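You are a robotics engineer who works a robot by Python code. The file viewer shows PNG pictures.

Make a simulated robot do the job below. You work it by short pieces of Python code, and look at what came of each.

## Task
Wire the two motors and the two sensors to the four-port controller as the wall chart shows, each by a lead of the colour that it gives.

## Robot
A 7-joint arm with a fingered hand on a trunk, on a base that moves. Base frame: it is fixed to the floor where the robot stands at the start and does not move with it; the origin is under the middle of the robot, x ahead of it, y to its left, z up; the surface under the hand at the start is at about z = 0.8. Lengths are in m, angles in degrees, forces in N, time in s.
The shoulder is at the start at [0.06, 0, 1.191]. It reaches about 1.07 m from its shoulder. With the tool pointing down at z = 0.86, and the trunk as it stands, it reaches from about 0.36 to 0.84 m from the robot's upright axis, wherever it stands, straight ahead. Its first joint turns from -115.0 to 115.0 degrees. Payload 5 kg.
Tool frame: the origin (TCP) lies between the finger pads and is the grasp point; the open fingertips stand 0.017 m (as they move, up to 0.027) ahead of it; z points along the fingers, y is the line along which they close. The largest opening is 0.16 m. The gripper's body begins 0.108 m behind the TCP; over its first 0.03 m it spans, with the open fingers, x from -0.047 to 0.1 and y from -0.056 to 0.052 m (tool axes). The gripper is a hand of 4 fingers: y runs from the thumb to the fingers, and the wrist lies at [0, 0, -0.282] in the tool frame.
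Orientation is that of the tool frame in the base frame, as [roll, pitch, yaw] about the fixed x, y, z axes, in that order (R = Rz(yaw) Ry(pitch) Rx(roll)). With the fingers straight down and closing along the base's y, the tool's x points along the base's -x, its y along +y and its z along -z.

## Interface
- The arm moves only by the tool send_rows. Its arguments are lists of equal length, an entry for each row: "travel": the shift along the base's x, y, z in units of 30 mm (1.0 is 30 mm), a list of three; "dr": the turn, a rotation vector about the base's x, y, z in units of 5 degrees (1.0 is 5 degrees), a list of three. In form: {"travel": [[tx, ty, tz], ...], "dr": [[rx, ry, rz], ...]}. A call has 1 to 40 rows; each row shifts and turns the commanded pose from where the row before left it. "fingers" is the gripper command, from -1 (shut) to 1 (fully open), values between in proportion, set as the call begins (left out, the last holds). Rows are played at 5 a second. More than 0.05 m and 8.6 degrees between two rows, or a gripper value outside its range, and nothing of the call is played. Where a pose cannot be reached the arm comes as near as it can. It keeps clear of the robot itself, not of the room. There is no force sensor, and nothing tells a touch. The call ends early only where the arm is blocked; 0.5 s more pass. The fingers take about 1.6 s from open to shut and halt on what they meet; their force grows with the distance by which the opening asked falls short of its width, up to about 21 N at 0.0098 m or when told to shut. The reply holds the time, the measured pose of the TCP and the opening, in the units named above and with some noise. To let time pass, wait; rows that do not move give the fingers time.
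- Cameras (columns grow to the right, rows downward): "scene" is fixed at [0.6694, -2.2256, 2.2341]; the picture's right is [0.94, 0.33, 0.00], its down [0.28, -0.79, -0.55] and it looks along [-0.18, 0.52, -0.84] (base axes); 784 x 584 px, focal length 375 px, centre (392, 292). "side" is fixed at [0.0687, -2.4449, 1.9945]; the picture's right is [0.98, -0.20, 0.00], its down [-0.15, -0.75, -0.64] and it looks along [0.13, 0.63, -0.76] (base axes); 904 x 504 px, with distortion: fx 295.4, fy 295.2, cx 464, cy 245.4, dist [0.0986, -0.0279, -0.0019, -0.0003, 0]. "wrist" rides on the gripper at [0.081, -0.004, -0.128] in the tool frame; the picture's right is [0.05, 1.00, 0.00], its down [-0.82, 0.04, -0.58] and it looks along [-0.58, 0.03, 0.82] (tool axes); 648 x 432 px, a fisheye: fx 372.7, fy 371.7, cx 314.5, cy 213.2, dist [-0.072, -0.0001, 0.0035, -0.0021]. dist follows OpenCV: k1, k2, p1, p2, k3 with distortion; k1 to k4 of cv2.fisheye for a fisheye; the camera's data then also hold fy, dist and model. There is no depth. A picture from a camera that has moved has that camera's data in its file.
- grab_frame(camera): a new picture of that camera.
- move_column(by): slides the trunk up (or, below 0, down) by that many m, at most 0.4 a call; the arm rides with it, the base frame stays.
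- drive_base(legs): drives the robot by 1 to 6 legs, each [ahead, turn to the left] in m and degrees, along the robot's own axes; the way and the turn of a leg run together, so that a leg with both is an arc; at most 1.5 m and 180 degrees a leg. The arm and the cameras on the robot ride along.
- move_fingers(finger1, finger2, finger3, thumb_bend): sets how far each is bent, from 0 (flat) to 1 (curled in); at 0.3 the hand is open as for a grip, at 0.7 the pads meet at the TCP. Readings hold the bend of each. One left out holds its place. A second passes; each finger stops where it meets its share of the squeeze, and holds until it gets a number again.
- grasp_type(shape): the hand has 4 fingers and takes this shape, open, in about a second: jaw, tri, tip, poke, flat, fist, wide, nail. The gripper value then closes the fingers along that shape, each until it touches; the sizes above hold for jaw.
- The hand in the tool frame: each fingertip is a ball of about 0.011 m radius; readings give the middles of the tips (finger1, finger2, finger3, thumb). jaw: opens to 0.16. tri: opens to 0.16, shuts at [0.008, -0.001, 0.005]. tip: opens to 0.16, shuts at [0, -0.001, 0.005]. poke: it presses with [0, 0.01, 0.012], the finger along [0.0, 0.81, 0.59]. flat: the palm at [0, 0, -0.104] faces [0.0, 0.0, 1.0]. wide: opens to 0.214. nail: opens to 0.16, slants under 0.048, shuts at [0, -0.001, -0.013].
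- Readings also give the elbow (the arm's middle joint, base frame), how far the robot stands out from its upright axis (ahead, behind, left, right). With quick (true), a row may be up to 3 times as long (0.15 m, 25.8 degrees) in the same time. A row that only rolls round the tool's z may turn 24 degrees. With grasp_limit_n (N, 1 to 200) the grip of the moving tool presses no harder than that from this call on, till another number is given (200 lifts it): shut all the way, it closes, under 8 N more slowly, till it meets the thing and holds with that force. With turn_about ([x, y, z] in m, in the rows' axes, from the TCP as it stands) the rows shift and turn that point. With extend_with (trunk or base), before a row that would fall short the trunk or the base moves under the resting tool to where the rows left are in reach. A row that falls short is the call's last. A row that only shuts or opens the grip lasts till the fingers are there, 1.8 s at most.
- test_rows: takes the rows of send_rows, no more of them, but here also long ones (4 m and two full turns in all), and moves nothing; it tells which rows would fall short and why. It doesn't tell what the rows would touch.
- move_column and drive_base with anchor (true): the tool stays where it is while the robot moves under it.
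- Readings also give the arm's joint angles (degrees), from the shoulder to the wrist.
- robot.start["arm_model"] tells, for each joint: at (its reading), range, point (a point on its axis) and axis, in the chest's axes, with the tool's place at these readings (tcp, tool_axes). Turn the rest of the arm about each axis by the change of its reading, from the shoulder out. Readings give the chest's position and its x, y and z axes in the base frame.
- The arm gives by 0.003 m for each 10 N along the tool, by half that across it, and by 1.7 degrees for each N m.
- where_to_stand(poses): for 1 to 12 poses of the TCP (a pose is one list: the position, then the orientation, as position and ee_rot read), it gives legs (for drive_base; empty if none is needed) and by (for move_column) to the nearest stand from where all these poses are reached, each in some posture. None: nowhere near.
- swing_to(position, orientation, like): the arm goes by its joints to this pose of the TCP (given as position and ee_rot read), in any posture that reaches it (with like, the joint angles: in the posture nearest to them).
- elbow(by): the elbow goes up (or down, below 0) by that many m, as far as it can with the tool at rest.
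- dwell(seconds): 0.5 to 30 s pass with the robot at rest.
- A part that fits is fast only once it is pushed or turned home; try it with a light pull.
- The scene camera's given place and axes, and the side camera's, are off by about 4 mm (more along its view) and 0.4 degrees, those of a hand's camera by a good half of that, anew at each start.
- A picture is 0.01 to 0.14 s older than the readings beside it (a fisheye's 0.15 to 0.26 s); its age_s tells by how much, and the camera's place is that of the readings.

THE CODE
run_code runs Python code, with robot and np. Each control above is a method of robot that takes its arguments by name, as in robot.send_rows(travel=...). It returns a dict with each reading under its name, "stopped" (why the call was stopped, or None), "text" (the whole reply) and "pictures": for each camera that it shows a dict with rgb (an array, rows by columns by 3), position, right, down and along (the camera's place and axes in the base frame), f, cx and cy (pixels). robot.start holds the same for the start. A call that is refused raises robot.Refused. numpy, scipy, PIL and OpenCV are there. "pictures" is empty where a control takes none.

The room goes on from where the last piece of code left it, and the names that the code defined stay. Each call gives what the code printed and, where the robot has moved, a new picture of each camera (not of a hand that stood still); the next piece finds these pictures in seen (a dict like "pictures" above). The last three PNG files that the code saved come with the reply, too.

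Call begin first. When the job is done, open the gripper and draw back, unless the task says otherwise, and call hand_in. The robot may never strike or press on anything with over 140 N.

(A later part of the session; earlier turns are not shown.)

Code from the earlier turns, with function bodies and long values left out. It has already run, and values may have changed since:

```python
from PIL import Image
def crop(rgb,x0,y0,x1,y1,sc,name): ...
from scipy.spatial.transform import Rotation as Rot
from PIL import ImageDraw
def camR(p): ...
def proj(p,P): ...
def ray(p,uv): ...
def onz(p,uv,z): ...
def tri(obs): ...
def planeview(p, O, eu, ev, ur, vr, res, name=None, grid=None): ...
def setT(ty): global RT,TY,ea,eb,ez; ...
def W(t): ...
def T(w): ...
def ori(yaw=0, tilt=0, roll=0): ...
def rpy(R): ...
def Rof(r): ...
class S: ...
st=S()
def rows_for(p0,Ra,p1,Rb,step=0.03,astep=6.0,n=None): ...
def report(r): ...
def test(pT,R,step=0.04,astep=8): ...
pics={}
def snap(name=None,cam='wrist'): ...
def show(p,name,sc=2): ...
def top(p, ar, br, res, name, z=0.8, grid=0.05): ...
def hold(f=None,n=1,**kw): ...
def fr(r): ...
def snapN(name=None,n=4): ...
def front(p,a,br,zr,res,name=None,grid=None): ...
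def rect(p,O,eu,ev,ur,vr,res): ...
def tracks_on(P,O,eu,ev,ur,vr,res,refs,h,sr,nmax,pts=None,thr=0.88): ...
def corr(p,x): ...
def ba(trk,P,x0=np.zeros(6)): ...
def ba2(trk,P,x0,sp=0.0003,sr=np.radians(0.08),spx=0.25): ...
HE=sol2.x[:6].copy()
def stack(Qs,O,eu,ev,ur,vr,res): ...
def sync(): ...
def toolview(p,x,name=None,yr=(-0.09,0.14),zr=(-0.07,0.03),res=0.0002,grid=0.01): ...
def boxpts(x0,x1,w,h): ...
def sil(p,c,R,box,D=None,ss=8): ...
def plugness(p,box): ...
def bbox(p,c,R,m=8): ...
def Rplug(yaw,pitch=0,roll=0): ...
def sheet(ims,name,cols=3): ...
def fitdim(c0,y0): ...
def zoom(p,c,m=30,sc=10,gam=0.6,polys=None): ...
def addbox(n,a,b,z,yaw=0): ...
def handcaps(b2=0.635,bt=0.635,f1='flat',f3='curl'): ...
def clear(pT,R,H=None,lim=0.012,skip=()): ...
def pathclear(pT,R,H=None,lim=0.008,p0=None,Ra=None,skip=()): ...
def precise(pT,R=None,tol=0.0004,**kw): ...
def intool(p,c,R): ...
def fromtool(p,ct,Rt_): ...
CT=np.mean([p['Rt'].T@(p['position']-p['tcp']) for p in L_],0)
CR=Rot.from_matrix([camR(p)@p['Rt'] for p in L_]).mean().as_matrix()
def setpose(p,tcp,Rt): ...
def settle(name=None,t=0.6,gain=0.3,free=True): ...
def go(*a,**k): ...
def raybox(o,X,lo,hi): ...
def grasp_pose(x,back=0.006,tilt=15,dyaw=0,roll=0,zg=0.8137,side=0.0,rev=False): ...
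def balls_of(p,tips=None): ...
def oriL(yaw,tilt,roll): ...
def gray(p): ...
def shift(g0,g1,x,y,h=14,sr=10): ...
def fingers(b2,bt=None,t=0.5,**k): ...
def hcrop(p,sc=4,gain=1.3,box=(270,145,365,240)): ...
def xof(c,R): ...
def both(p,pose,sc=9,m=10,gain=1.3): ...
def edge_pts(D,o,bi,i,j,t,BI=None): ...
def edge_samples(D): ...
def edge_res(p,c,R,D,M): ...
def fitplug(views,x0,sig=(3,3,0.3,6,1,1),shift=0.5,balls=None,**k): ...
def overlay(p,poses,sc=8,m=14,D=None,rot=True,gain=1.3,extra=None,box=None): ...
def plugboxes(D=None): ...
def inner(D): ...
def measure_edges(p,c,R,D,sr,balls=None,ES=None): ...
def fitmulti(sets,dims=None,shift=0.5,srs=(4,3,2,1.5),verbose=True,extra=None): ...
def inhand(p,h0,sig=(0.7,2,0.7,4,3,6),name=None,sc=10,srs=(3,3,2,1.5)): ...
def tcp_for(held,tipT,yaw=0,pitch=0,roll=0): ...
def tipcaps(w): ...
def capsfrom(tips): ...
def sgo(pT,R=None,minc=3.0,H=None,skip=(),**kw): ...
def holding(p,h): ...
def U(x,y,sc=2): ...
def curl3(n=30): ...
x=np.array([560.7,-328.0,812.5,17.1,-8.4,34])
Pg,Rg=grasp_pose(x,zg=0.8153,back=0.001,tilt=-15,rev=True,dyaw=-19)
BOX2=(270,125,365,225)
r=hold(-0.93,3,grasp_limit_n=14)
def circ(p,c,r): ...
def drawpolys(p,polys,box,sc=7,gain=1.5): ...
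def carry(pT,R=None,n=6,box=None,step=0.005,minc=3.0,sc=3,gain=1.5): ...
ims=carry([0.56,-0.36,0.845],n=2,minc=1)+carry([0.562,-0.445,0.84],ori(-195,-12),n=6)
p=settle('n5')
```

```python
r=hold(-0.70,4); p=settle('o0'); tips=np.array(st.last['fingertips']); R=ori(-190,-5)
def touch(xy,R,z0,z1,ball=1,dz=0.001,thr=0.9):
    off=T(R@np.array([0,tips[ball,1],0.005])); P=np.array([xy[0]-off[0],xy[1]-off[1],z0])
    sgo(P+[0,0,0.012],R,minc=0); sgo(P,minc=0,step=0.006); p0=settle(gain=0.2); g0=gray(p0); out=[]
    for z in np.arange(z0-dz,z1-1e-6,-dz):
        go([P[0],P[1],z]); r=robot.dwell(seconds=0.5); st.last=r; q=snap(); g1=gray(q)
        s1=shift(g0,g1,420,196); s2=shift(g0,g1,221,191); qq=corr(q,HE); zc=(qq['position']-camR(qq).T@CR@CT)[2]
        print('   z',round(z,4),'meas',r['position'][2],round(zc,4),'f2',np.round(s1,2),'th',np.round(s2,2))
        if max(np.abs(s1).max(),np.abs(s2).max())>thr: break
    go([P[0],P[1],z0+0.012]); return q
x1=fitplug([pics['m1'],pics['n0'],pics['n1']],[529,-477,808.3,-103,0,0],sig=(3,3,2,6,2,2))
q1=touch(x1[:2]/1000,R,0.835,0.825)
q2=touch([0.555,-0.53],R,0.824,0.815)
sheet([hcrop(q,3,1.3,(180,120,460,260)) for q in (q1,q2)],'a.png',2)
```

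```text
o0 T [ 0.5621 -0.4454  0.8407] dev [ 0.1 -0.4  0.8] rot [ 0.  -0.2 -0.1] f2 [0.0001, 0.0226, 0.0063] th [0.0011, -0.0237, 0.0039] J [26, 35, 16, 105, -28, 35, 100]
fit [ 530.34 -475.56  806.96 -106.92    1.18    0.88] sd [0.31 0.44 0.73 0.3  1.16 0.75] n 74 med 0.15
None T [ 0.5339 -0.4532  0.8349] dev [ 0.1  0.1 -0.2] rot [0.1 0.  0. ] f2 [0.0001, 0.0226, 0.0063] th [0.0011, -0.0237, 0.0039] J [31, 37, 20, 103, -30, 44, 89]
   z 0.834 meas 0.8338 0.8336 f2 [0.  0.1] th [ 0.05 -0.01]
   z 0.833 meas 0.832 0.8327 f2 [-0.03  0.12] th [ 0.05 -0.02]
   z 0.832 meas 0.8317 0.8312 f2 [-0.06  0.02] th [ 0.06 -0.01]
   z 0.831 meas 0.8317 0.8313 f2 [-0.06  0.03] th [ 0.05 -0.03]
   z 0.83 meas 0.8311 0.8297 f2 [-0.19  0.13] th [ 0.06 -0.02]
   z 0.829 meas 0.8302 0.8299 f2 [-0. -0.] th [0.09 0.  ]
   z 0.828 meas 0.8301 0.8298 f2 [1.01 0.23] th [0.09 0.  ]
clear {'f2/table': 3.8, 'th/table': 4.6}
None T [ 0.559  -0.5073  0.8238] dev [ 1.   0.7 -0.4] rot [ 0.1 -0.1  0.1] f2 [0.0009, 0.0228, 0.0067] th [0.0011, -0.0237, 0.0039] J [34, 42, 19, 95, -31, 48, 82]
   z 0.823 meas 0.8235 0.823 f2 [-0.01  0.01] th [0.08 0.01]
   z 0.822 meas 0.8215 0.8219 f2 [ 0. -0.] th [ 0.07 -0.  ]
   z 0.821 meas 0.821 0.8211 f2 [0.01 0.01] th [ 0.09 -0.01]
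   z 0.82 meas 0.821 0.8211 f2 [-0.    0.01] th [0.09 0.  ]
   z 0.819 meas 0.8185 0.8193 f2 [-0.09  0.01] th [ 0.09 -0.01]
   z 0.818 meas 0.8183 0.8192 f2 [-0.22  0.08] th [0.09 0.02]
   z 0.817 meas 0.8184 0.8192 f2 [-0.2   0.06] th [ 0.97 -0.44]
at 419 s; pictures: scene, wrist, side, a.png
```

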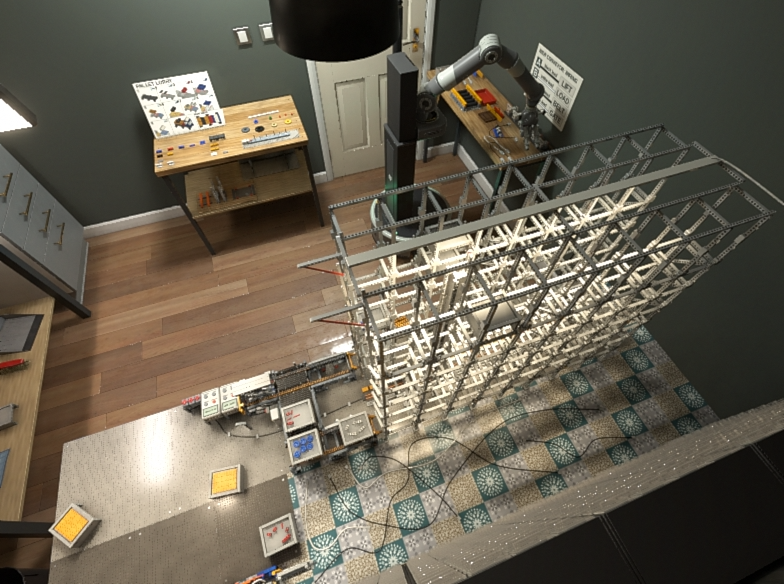

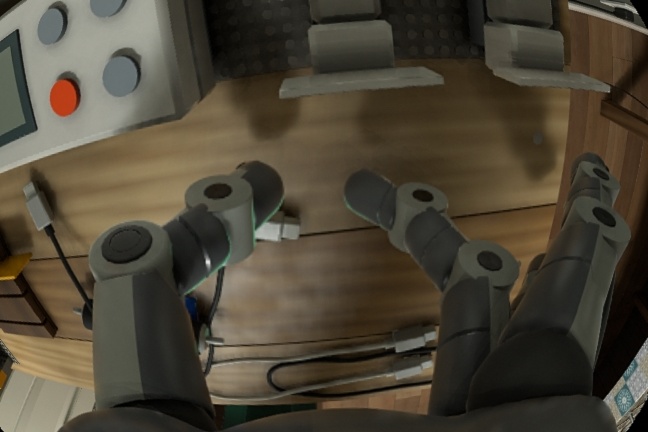

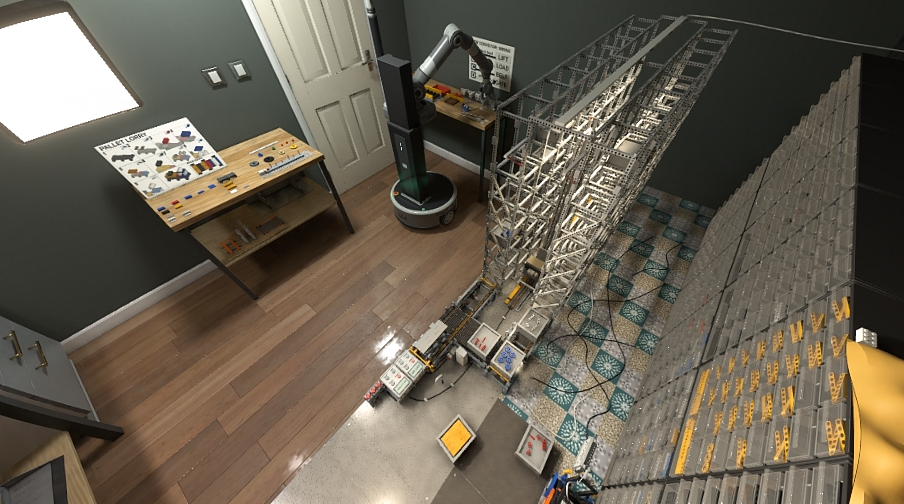

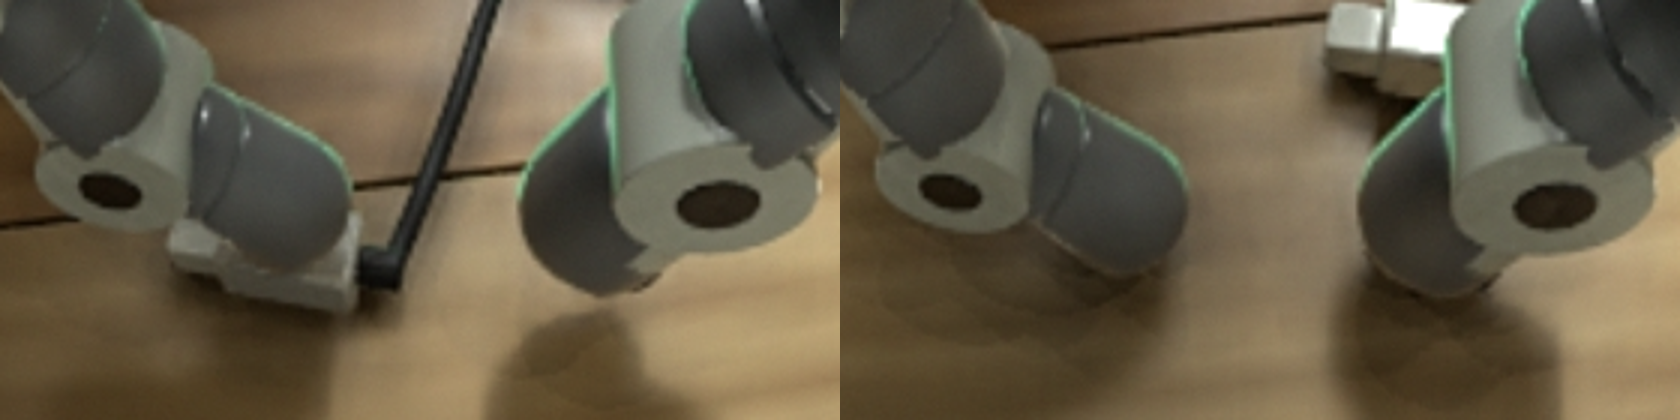

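```python
ZPL=807.7; addbox('table',(0.335,0.705),(-0.66,0.48),(0.77,0.802))
sgo([0.53,-0.50,0.90],minc=0); sgo([0.51,-0.48,0.90],ori(-275,0))
sgo([0.526,-0.476,0.85]); p=settle('o1')
x=fitplug([p],np.r_[x1[:2],ZPL,x1[3],0,0],shift=1e-3)
Pg,Rg=grasp_pose(x,zg=0.8138,back=-0.001,tilt=0,rev=True,dyaw=8); print(Pg,clear(Pg,Rg,capsfrom(st.last['fingertips']))); print(test(Pg,Rg))
```

```text
o1 T [ 0.5261 -0.4749  0.8497] dev [ 0.2  2.1 -0.6] rot [-0.  0. -0.] f2 [0.0009, 0.0228, 0.0067] th [0.0003, -0.0241, 0.0032] J [20, 37, 3, 98, -17, 53, 157]
fit [ 530.29 -475.98  807.75 -107.33    0.11    1.44] sd [0.07 0.22 0.29 0.32 0.96 0.69] n 22 med 0.31
[ 0.529995   -0.47693357  0.8188    ] {'f2/table': -0.9, 'th/table': 0.6, 'th/ctrl': 8.0, 'th/GATElab': 9.7, 'f3/roller': 11.0}
every row is in reach
fingertips at the last pose, as now bent (base frame): [[0.619, -0.122, 0.834], [0.691, -0.045, 0.812], [0.589, -0.07, 0.834], [0.733, -0.021, 0.815]]
at 425 s; pictures: scene, wrist, side
```

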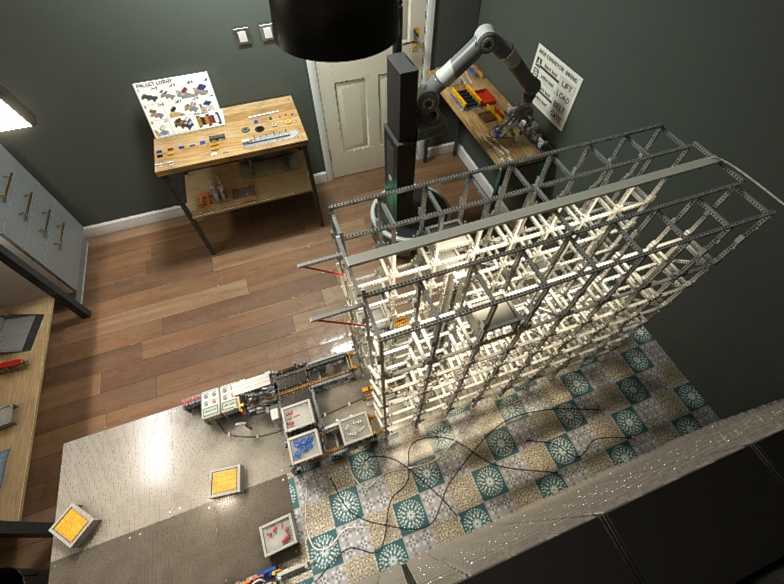

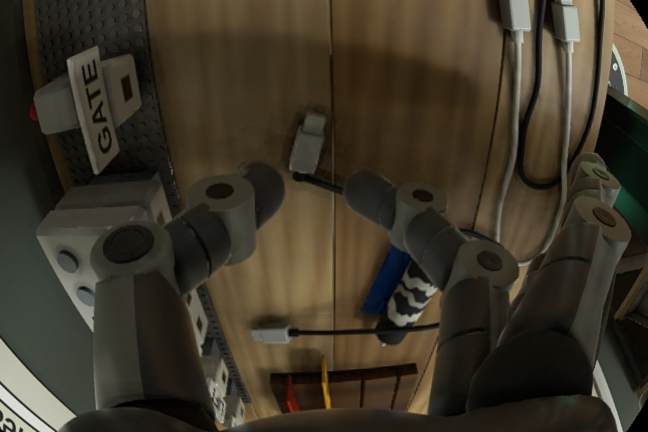

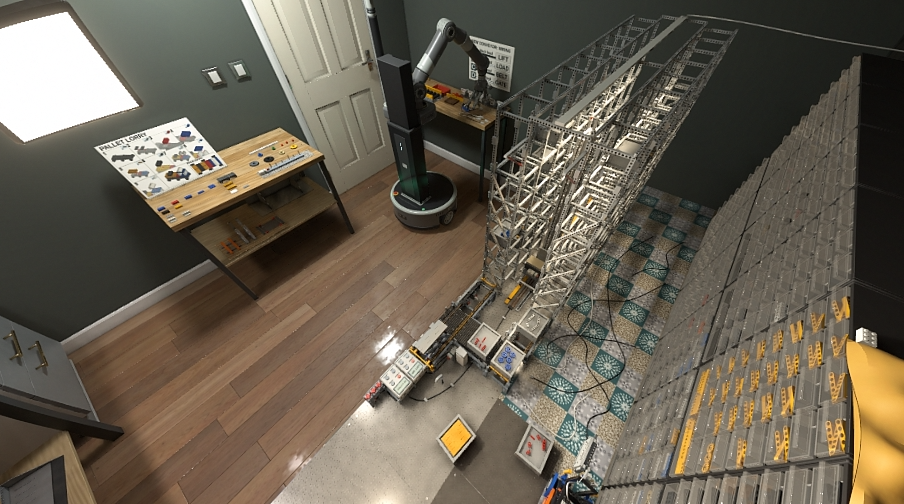

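```python
sgo(Pg+[0,0,0.015],Rg,step=0.01); sgo(Pg,minc=-1.5,step=0.004); p=settle('o2',free=False); ims=[hcrop(p,4,1.7,BOX2)]
r=hold(-0.96,3,grasp_limit_n=8); p=settle('o3',free=False); fr(st.last); ims+=[hcrop(p,4,1.7,BOX2)]
sgo(Pg+[0,0,0.008],minc=-1.5,step=0.003); p=settle('o4'); fr(st.last); ims+=[hcrop(p,4,1.7,BOX2)]
sheet(ims,'a.png')
```

```text
clear {'f2/table': -0.9, 'th/table': 0.6, 'th/ctrl': 8.0}
o2 T [ 0.5297 -0.4771  0.8191] dev [-0.3 -0.2  0.3] rot [-0.1  0.2  0.1] f2 [0.0009, 0.0228, 0.0067] th [0.0003, -0.0241, 0.0032] J [18, 40, 0, 97, -14, 50, 160]
o3 T [ 0.5297 -0.4771  0.8191] dev [-0.3 -0.2  0.3] rot [-0.1  0.2  0.1] f2 [0.0004, 0.0135, 0.0054] th [-0.0003, -0.019, 0.0041] J [18, 40, 0, 97, -14, 50, 160]
w 0.0086 bend [0.24, 0.69, 0.22, 0.67] tips [[0.0301, 0.0982, 0.004], [0.0004, 0.0135, 0.0054], [-0.0302, 0.0997, 0.0024], [-0.0003, -0.019, 0.0041]] None
clear {'f2/table': 0.4, 'f1/table': 1.3, 'f3/table': 2.9, 'th/table': -0.3, 'f3/roller': 1.0, 'f3/axle': -9.3}
Traceback (most recent call last):
  File "code62", line 4, in <module>
    sgo(Pg+[0,0,0.008],minc=-1.5,step=0.003); p=settle('o4'); fr(st.last); ims+=[hcrop(p,4,1.7,BOX2)]
    ~~~^^^^^^^^^^^^^^^^^^^^^^^^^^^^^^^^^^^^^
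  File "code45", line 18, in sgo
    if c and min(c.values())<minc: raise RuntimeError('too close')
                                   ^^^^^^^^^^^^^^^^^^^^^^^^^^^^^^^
RuntimeError: too close
at 430 s; pictures: scene, wrist, side
```

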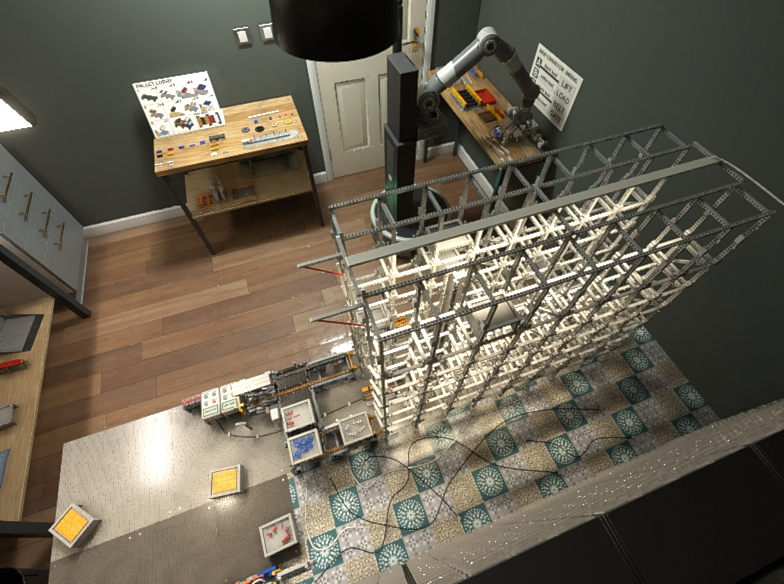

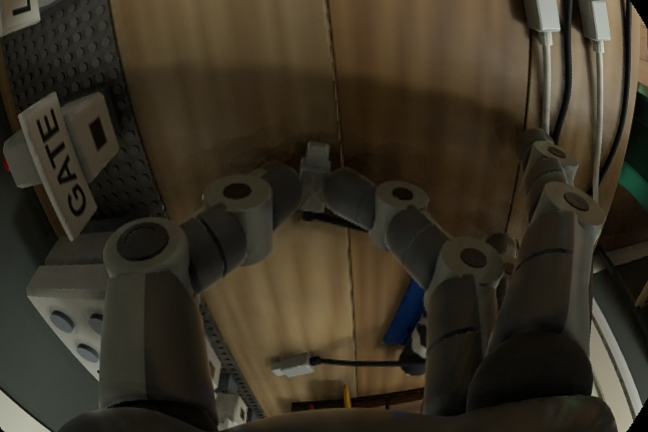

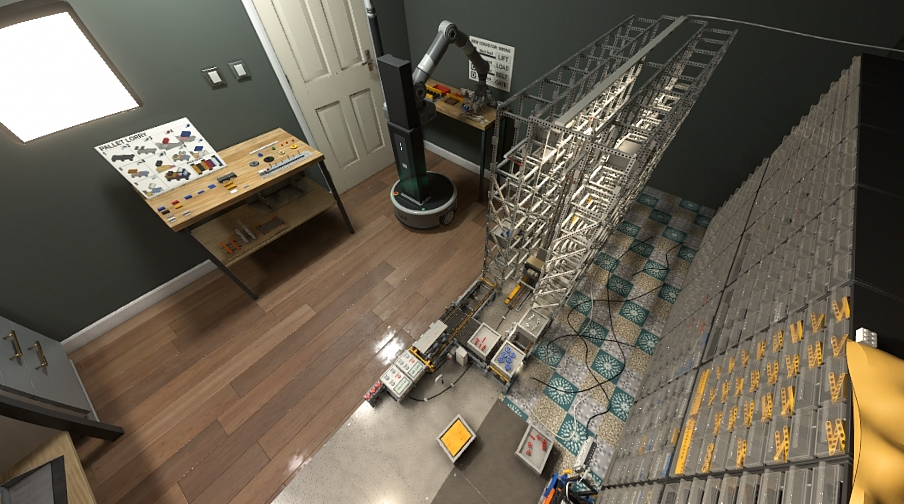

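```python
for i in range(3):
    r=robot.move_fingers(finger1=0,finger3=0); st.last=r; fr(r)
p=settle('o3b',free=False); ims+=[hcrop(p,4,1.7,BOX2)]
sgo(Pg+[0,0,0.010],minc=-1.5,step=0.003); p=settle('o4'); fr(st.last); ims+=[hcrop(p,4,1.7,BOX2)]
sheet(ims,'a.png',4); crop(snap(cam='scene')['rgb'],470,90,560,170,10,'c.png')
```

```text
w 0.1169 bend [0.14, 0.69, 0.13, 0.67] tips [[0.03, 0.111, -0.0042], [0.0004, 0.0135, 0.0054], [-0.03, 0.1112, -0.004], [-0.0003, -0.019, 0.0041]] None
w 0.1268 bend [0.06, 0.69, 0.02, 0.67] tips [[0.0288, 0.1201, -0.0113], [0.0004, 0.0135, 0.0054], [-0.0305, 0.123, -0.014], [-0.0003, -0.019, 0.0041]] None
w 0.1322 bend [0.01, 0.69, 0.0, 0.67] tips [[0.0304, 0.1252, -0.015], [0.0004, 0.0135, 0.0054], [-0.0298, 0.1258, -0.0144], [-0.0003, -0.019, 0.0041]] None
o3b T [ 0.5298 -0.4771  0.8191] dev [-0.2 -0.2  0.3] rot [-0.1  0.2  0.1] f2 [0.0004, 0.0135, 0.0054] th [-0.0003, -0.019, 0.0041] J [18, 40, 0, 97, -14, 50, 160]
clear {'f2/table': 0.4, 'th/table': -0.3}
o4 T [ 0.5297 -0.4766  0.8292] dev [-0.7  0.8  0.7] rot [-0.1  0.2  0.2] f2 [0.0004, 0.0135, 0.0054] th [-0.0003, -0.019, 0.0041] J [18, 39, 0, 97, -14, 51, 160]
w 0.1323 bend [0.01, 0.69, 0.0, 0.67] tips [[0.0304, 0.1252, -0.015], [0.0004, 0.0135, 0.0054], [-0.0298, 0.1258, -0.0144], [-0.0003, -0.019, 0.0041]] None
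at 435 s; pictures: scene, wrist, side, a.png, c.png
```

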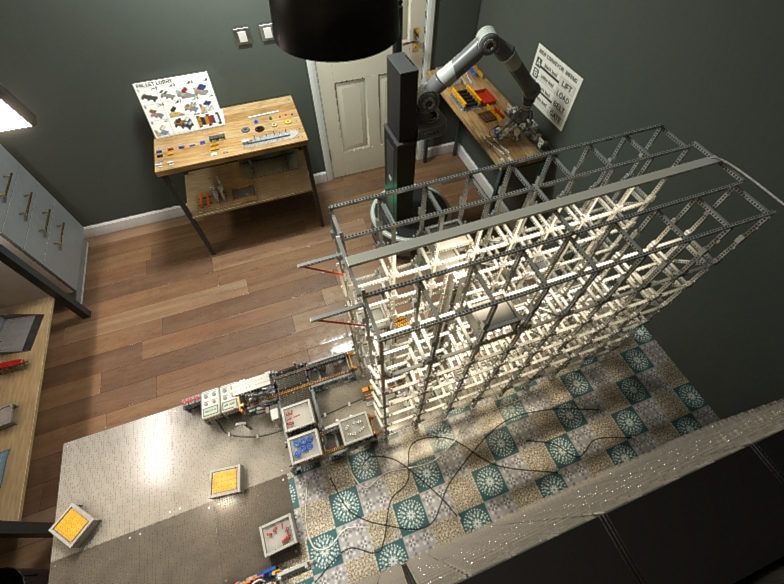

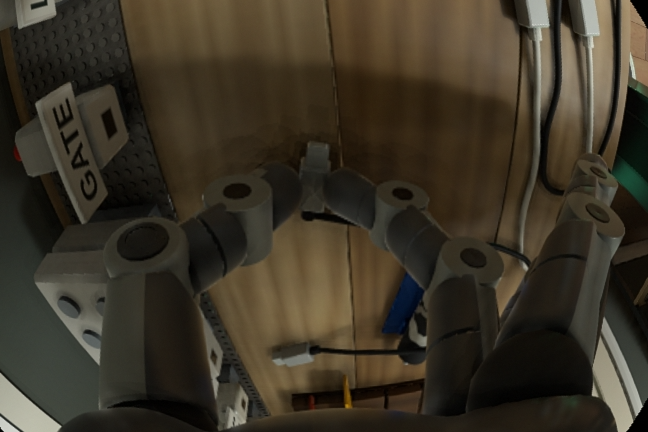

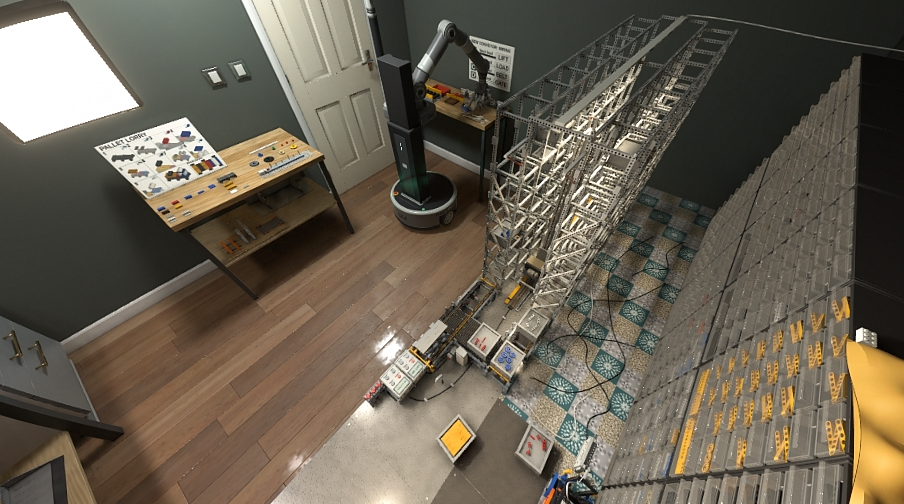

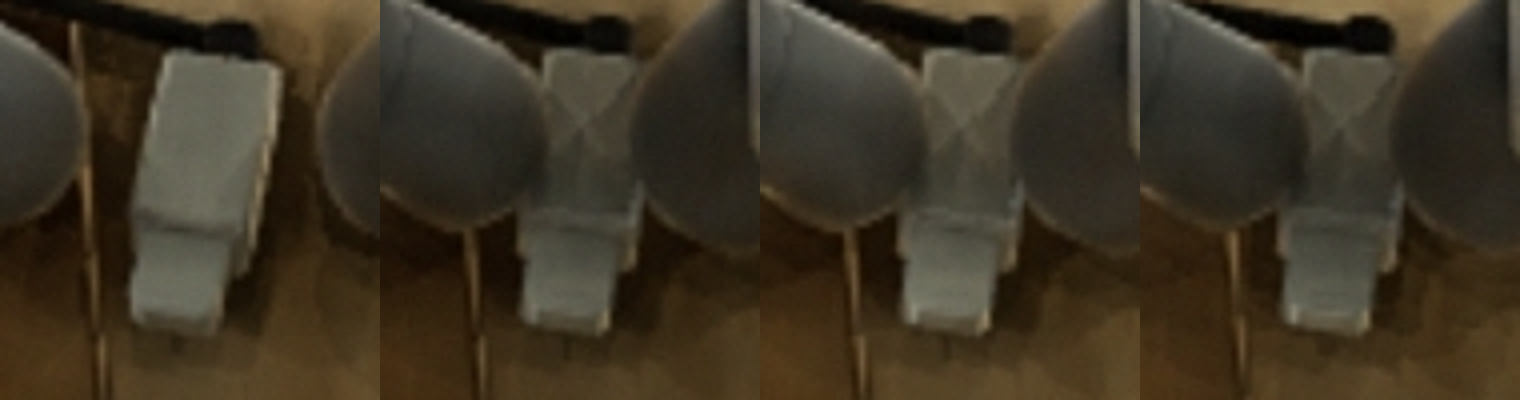

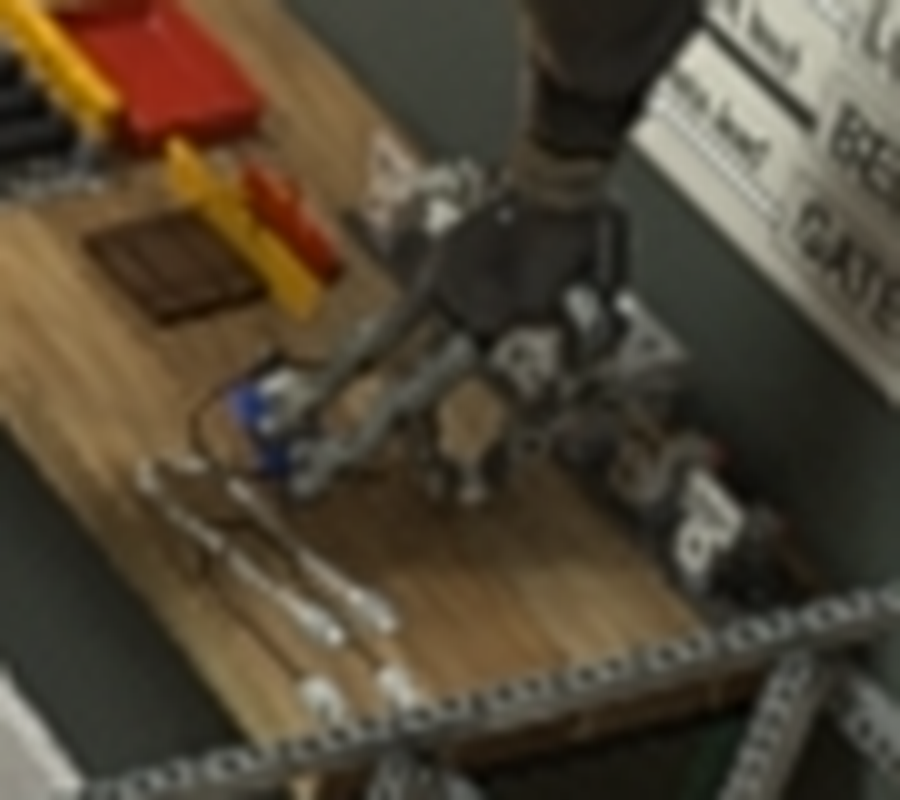

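```python
def carry(pT,R=None,n=6,box=None,step=0.005,minc=3.0,sc=3,gain=1.5,gmin=5.5):
    R=st.R if R is None else R; c=pathclear(pT,R,capsfrom(st.last['fingertips']))
    if c: print('clear',c)
    if c and min(c.values())<minc: raise RuntimeError('too close')
    p0=T(st.p); Ra=st.R; rv=Rot.from_matrix(R@Ra.T).as_rotvec(); ims=[]; G=[]
    for k in range(1,n+1):
        r=go(p0+(np.asarray(pT)-p0)*k/n,Rot.from_rotvec(rv*k/n).as_matrix()@Ra,step=step,astep=2.0)
        t=np.array(r['fingertips']); gap=(t[1,1]-t[3,1]-0.024)*1000; G.append(round(gap,1))
        ims.append(hcrop(snap(),sc,gain,box or BOX2))
        if gap<gmin: print('LOST?'); break
    print('gaps',G,t[1],t[3]); carry.ok=gap>=gmin
    return ims
ims=carry([0.525,-0.54,0.835],ori(-260,0),n=3)
if carry.ok: ims+=carry([0.52,-0.60,0.84],ori(-215,0),n=5)
sheet(ims,'a.png',4); p=settle('o5'); show(p,'b.png',1.5); crop(snap(cam='scene')['rgb'],470,90,560,170,10,'c.png')
```

```text
gaps [np.float64(8.5), np.float64(8.5), np.float64(8.5)] [0.0004 0.0135 0.0054] [-0.0003 -0.019   0.0041]
gaps [np.float64(7.9), np.float64(7.9), np.float64(7.9), np.float64(7.9), np.float64(7.9)] [-0.0006  0.0129  0.0063] [-0.0003 -0.019   0.0041]
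o5 T [ 0.5201 -0.6012  0.8395] dev [ 0.2 -2.4 -0.9] rot [-0.2  0.3 -0. ] f2 [-0.0006, 0.0129, 0.0063] th [-0.0003, -0.019, 0.0041] J [38, 43, 13, 88, -28, 58, 90]
at 447 s; pictures: scene, wrist, side, a.png, b.png, c.png
```

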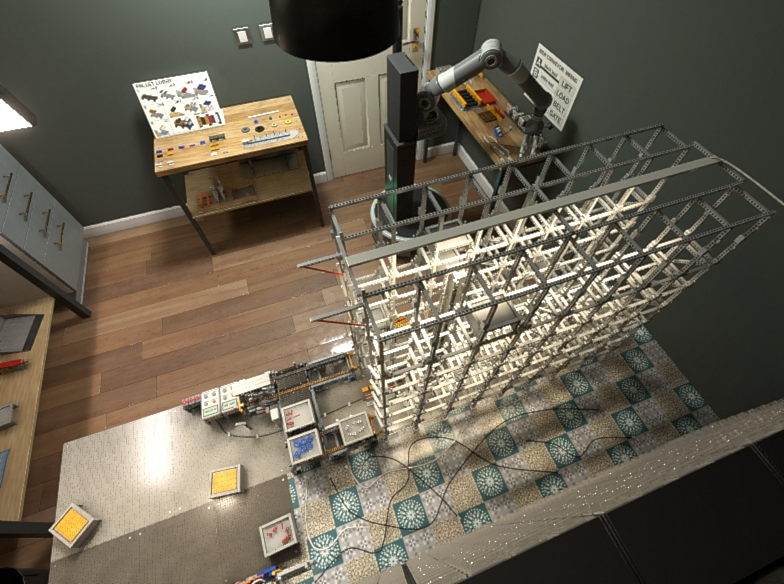

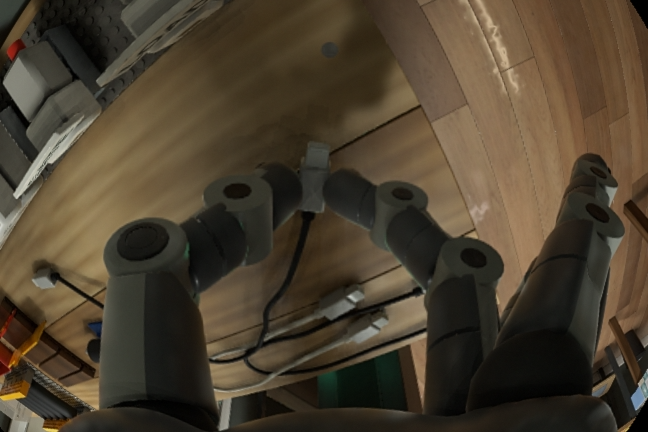

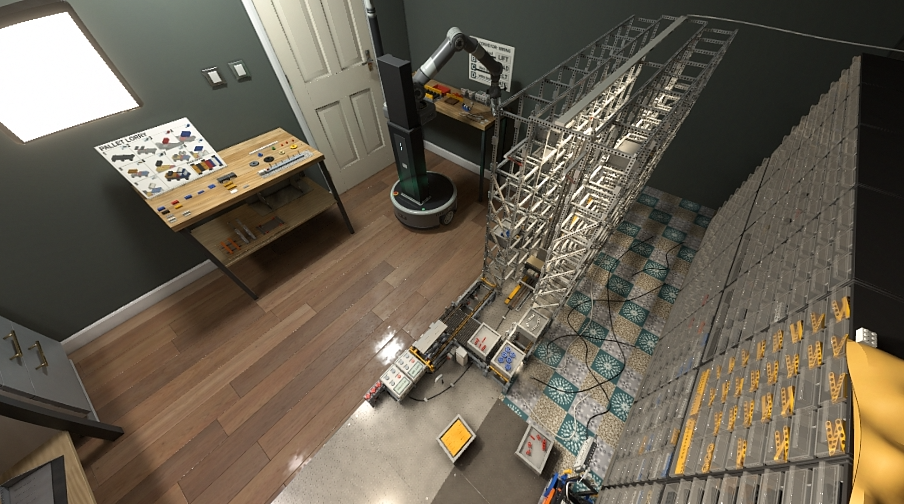

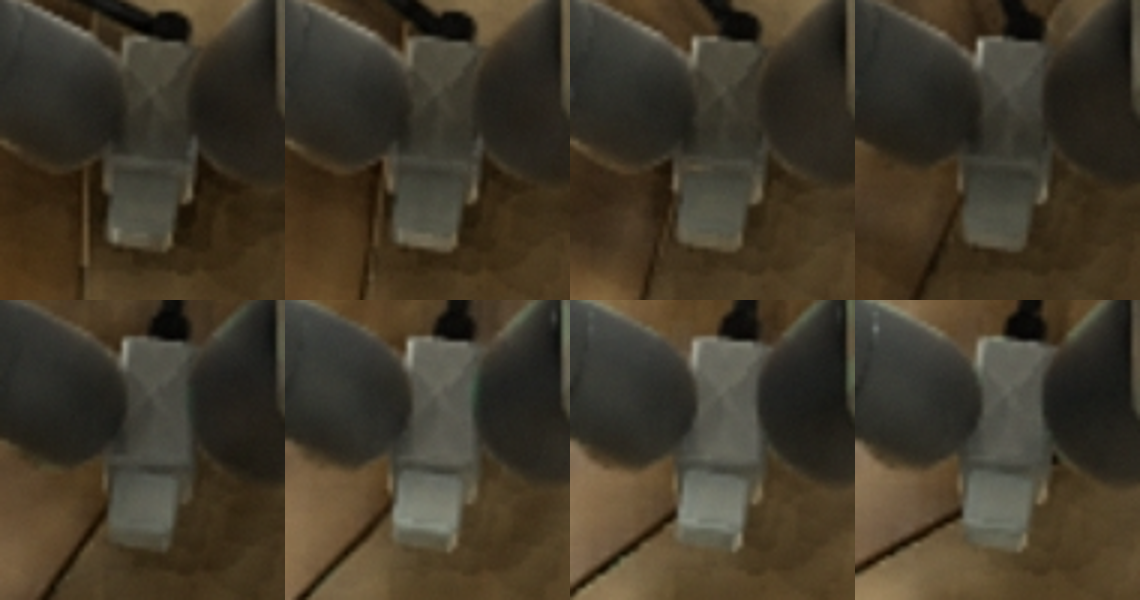

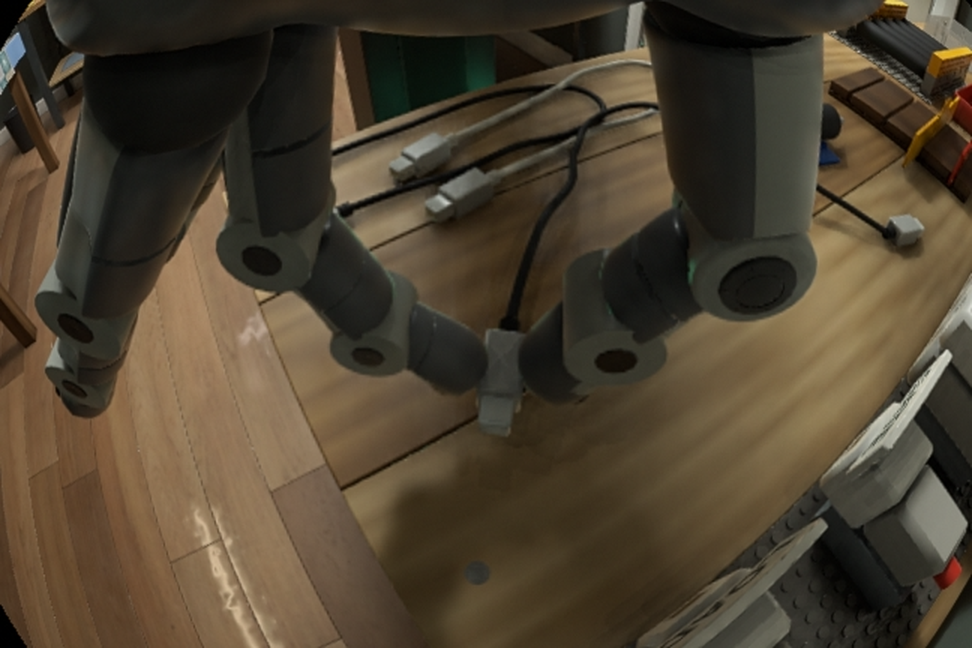

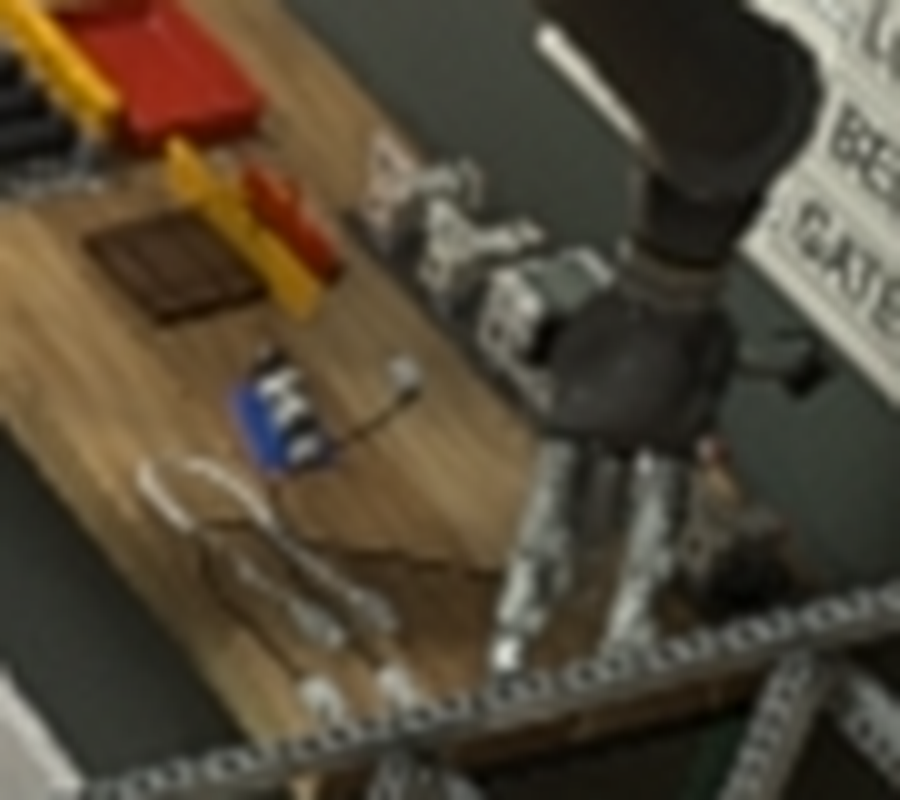

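```python
ims=carry([0.545,-0.62,0.95],ori(-255,0),n=4,step=0.008)
p=settle('o6'); show(p,'a.png',1.5)
if carry.ok:
    ims+=carry([0.55,-0.70,0.97],ori(-265,0),n=3,step=0.008); p=settle('o7'); show(p,'b.png',1.5)
crop(snap(cam='scene')['rgb'],470,80,570,170,9,'c.png')
```

```text
gaps [np.float64(7.9), np.float64(7.9), np.float64(7.9), np.float64(7.9)] [-0.0006  0.0129  0.0063] [-0.0003 -0.019   0.0041]
o6 T [ 0.5446 -0.6211  0.9493] dev [-0.8 -2.1 -1.4] rot [-0.1  0.1  0.4] f2 [-0.0006, 0.0129, 0.0063] th [-0.0003, -0.019, 0.0041] J [33, 39, 5, 77, -25, 75, 117]
gaps [np.float64(7.9), np.float64(7.9), np.float64(7.9)] [-0.0006  0.0129  0.0063] [-0.0003 -0.019   0.0041]
o7 T [ 0.5493 -0.7006  0.9696] dev [-1.4 -1.1 -0.8] rot [-0.1 -0.1  0.1] f2 [-0.0006, 0.0129, 0.0063] th [-0.0003, -0.019, 0.0041] J [36, 45, 0, 63, -25, 85, 117]
at 458 s; pictures: scene, wrist, side, a.png, b.png, c.png
```

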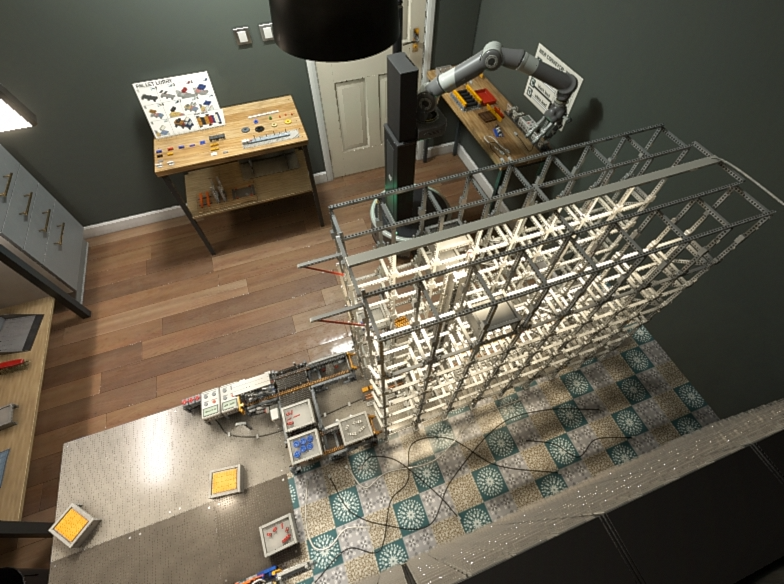

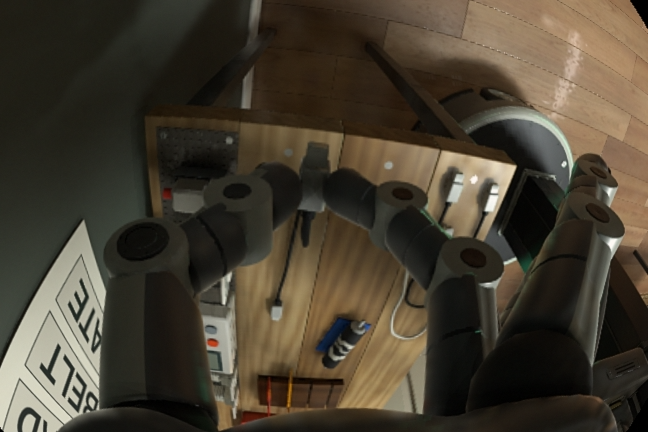

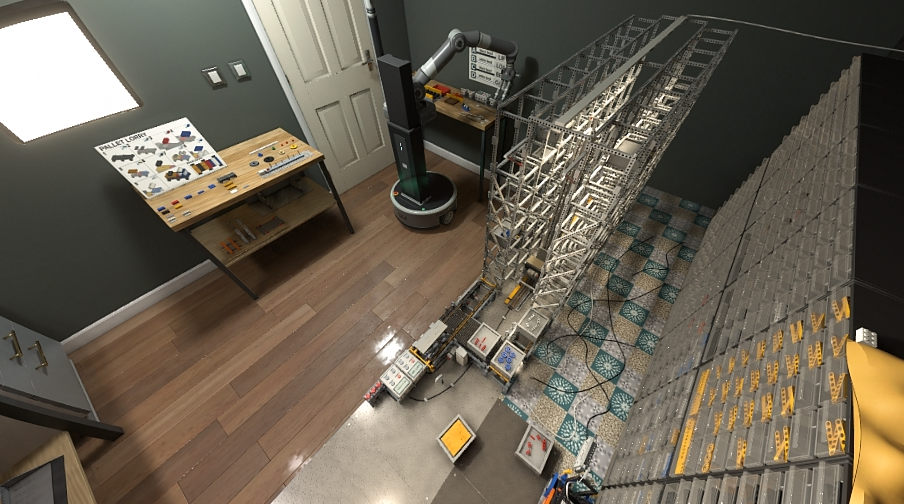

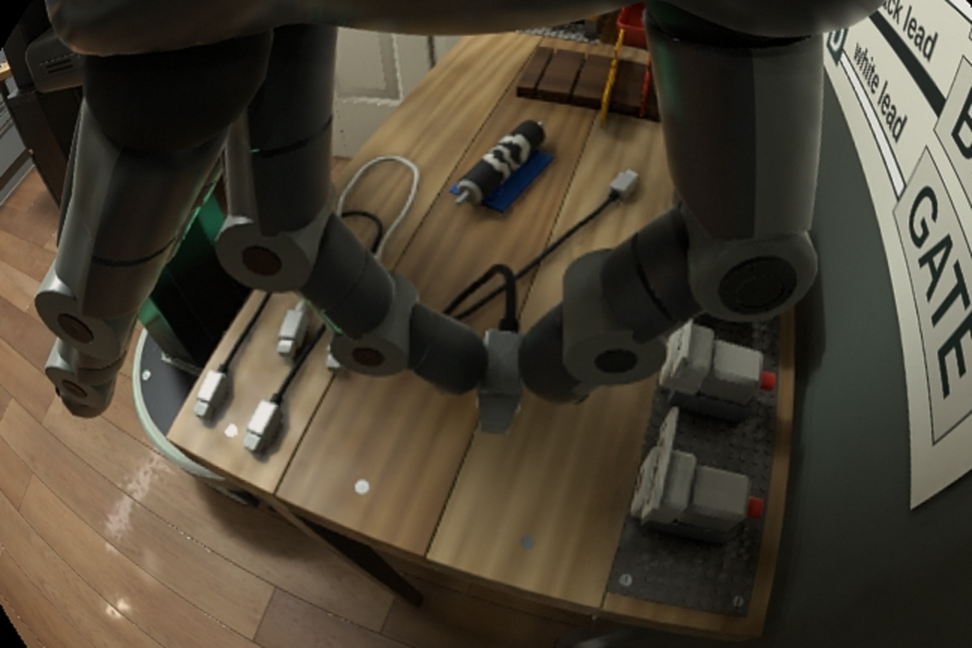

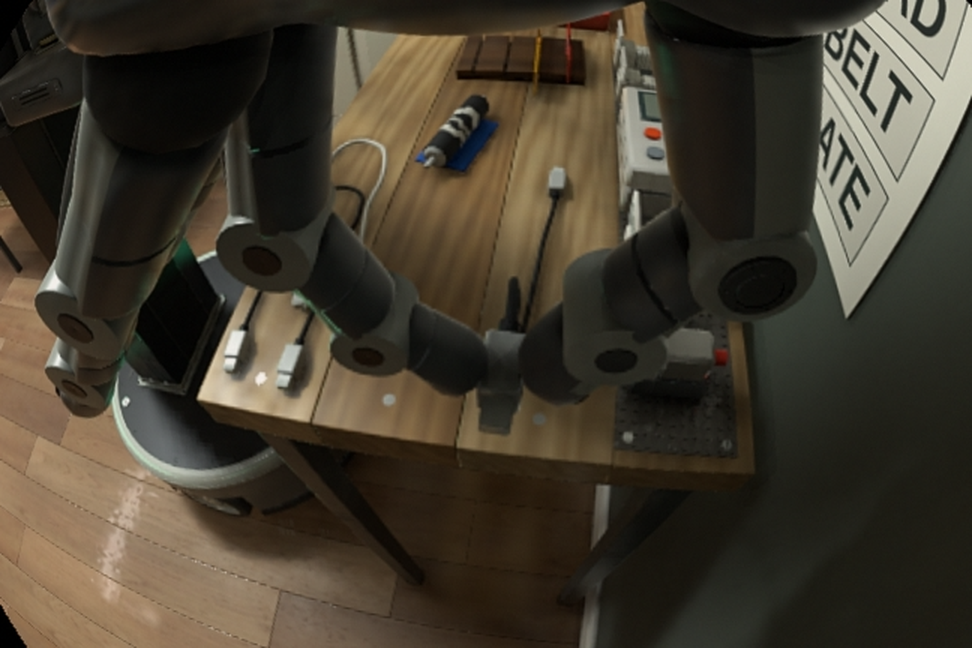

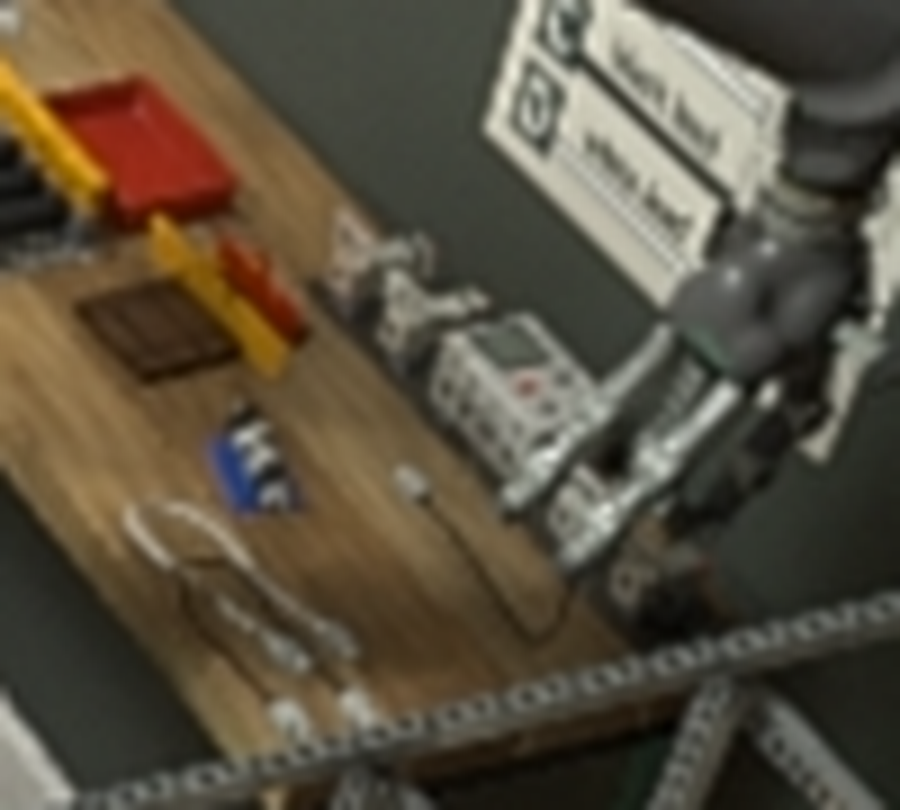

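```python
p=settle('c2_0')
show(p,'w.png',2)
s=snap(cam='scene'); 
uv=proj(s,W([0.52,-0.5,0.83])); print(uv)
crop(s['rgb'],int(uv[0]-130),int(uv[1]-110),int(uv[0]+130),int(uv[1]+90),5,'sc.png')
s2=snap(cam='side'); uv=proj(s2,W([0.52,-0.5,0.83])); print(uv)
crop(s2['rgb'],int(uv[0]-110),int(uv[1]-90),int(uv[0]+110),int(uv[1]+70),6,'sd.png')
fr(st.last)
```

```text
c2_0 T [ 0.5491 -0.7007  0.9695] dev [-1.  -0.7 -0.5] rot [-0.1 -0.   0. ] f2 [-0.0006, 0.0129, 0.0063] th [-0.0003, -0.019, 0.0041] J [36, 45, 0, 63, -25, 85, 117]
[517.55655375 140.17888315]
[482.7052927  106.88036539]
w 0.1323 bend [0.01, 0.69, 0.0, 0.67] tips [[0.0304, 0.1252, -0.015], [-0.0006, 0.0129, 0.0063], [-0.0298, 0.1258, -0.0144], [-0.0003, -0.019, 0.0041]] None
at 459 s; pictures: scene, wrist, side, w.png, sc.png, sd.png
```

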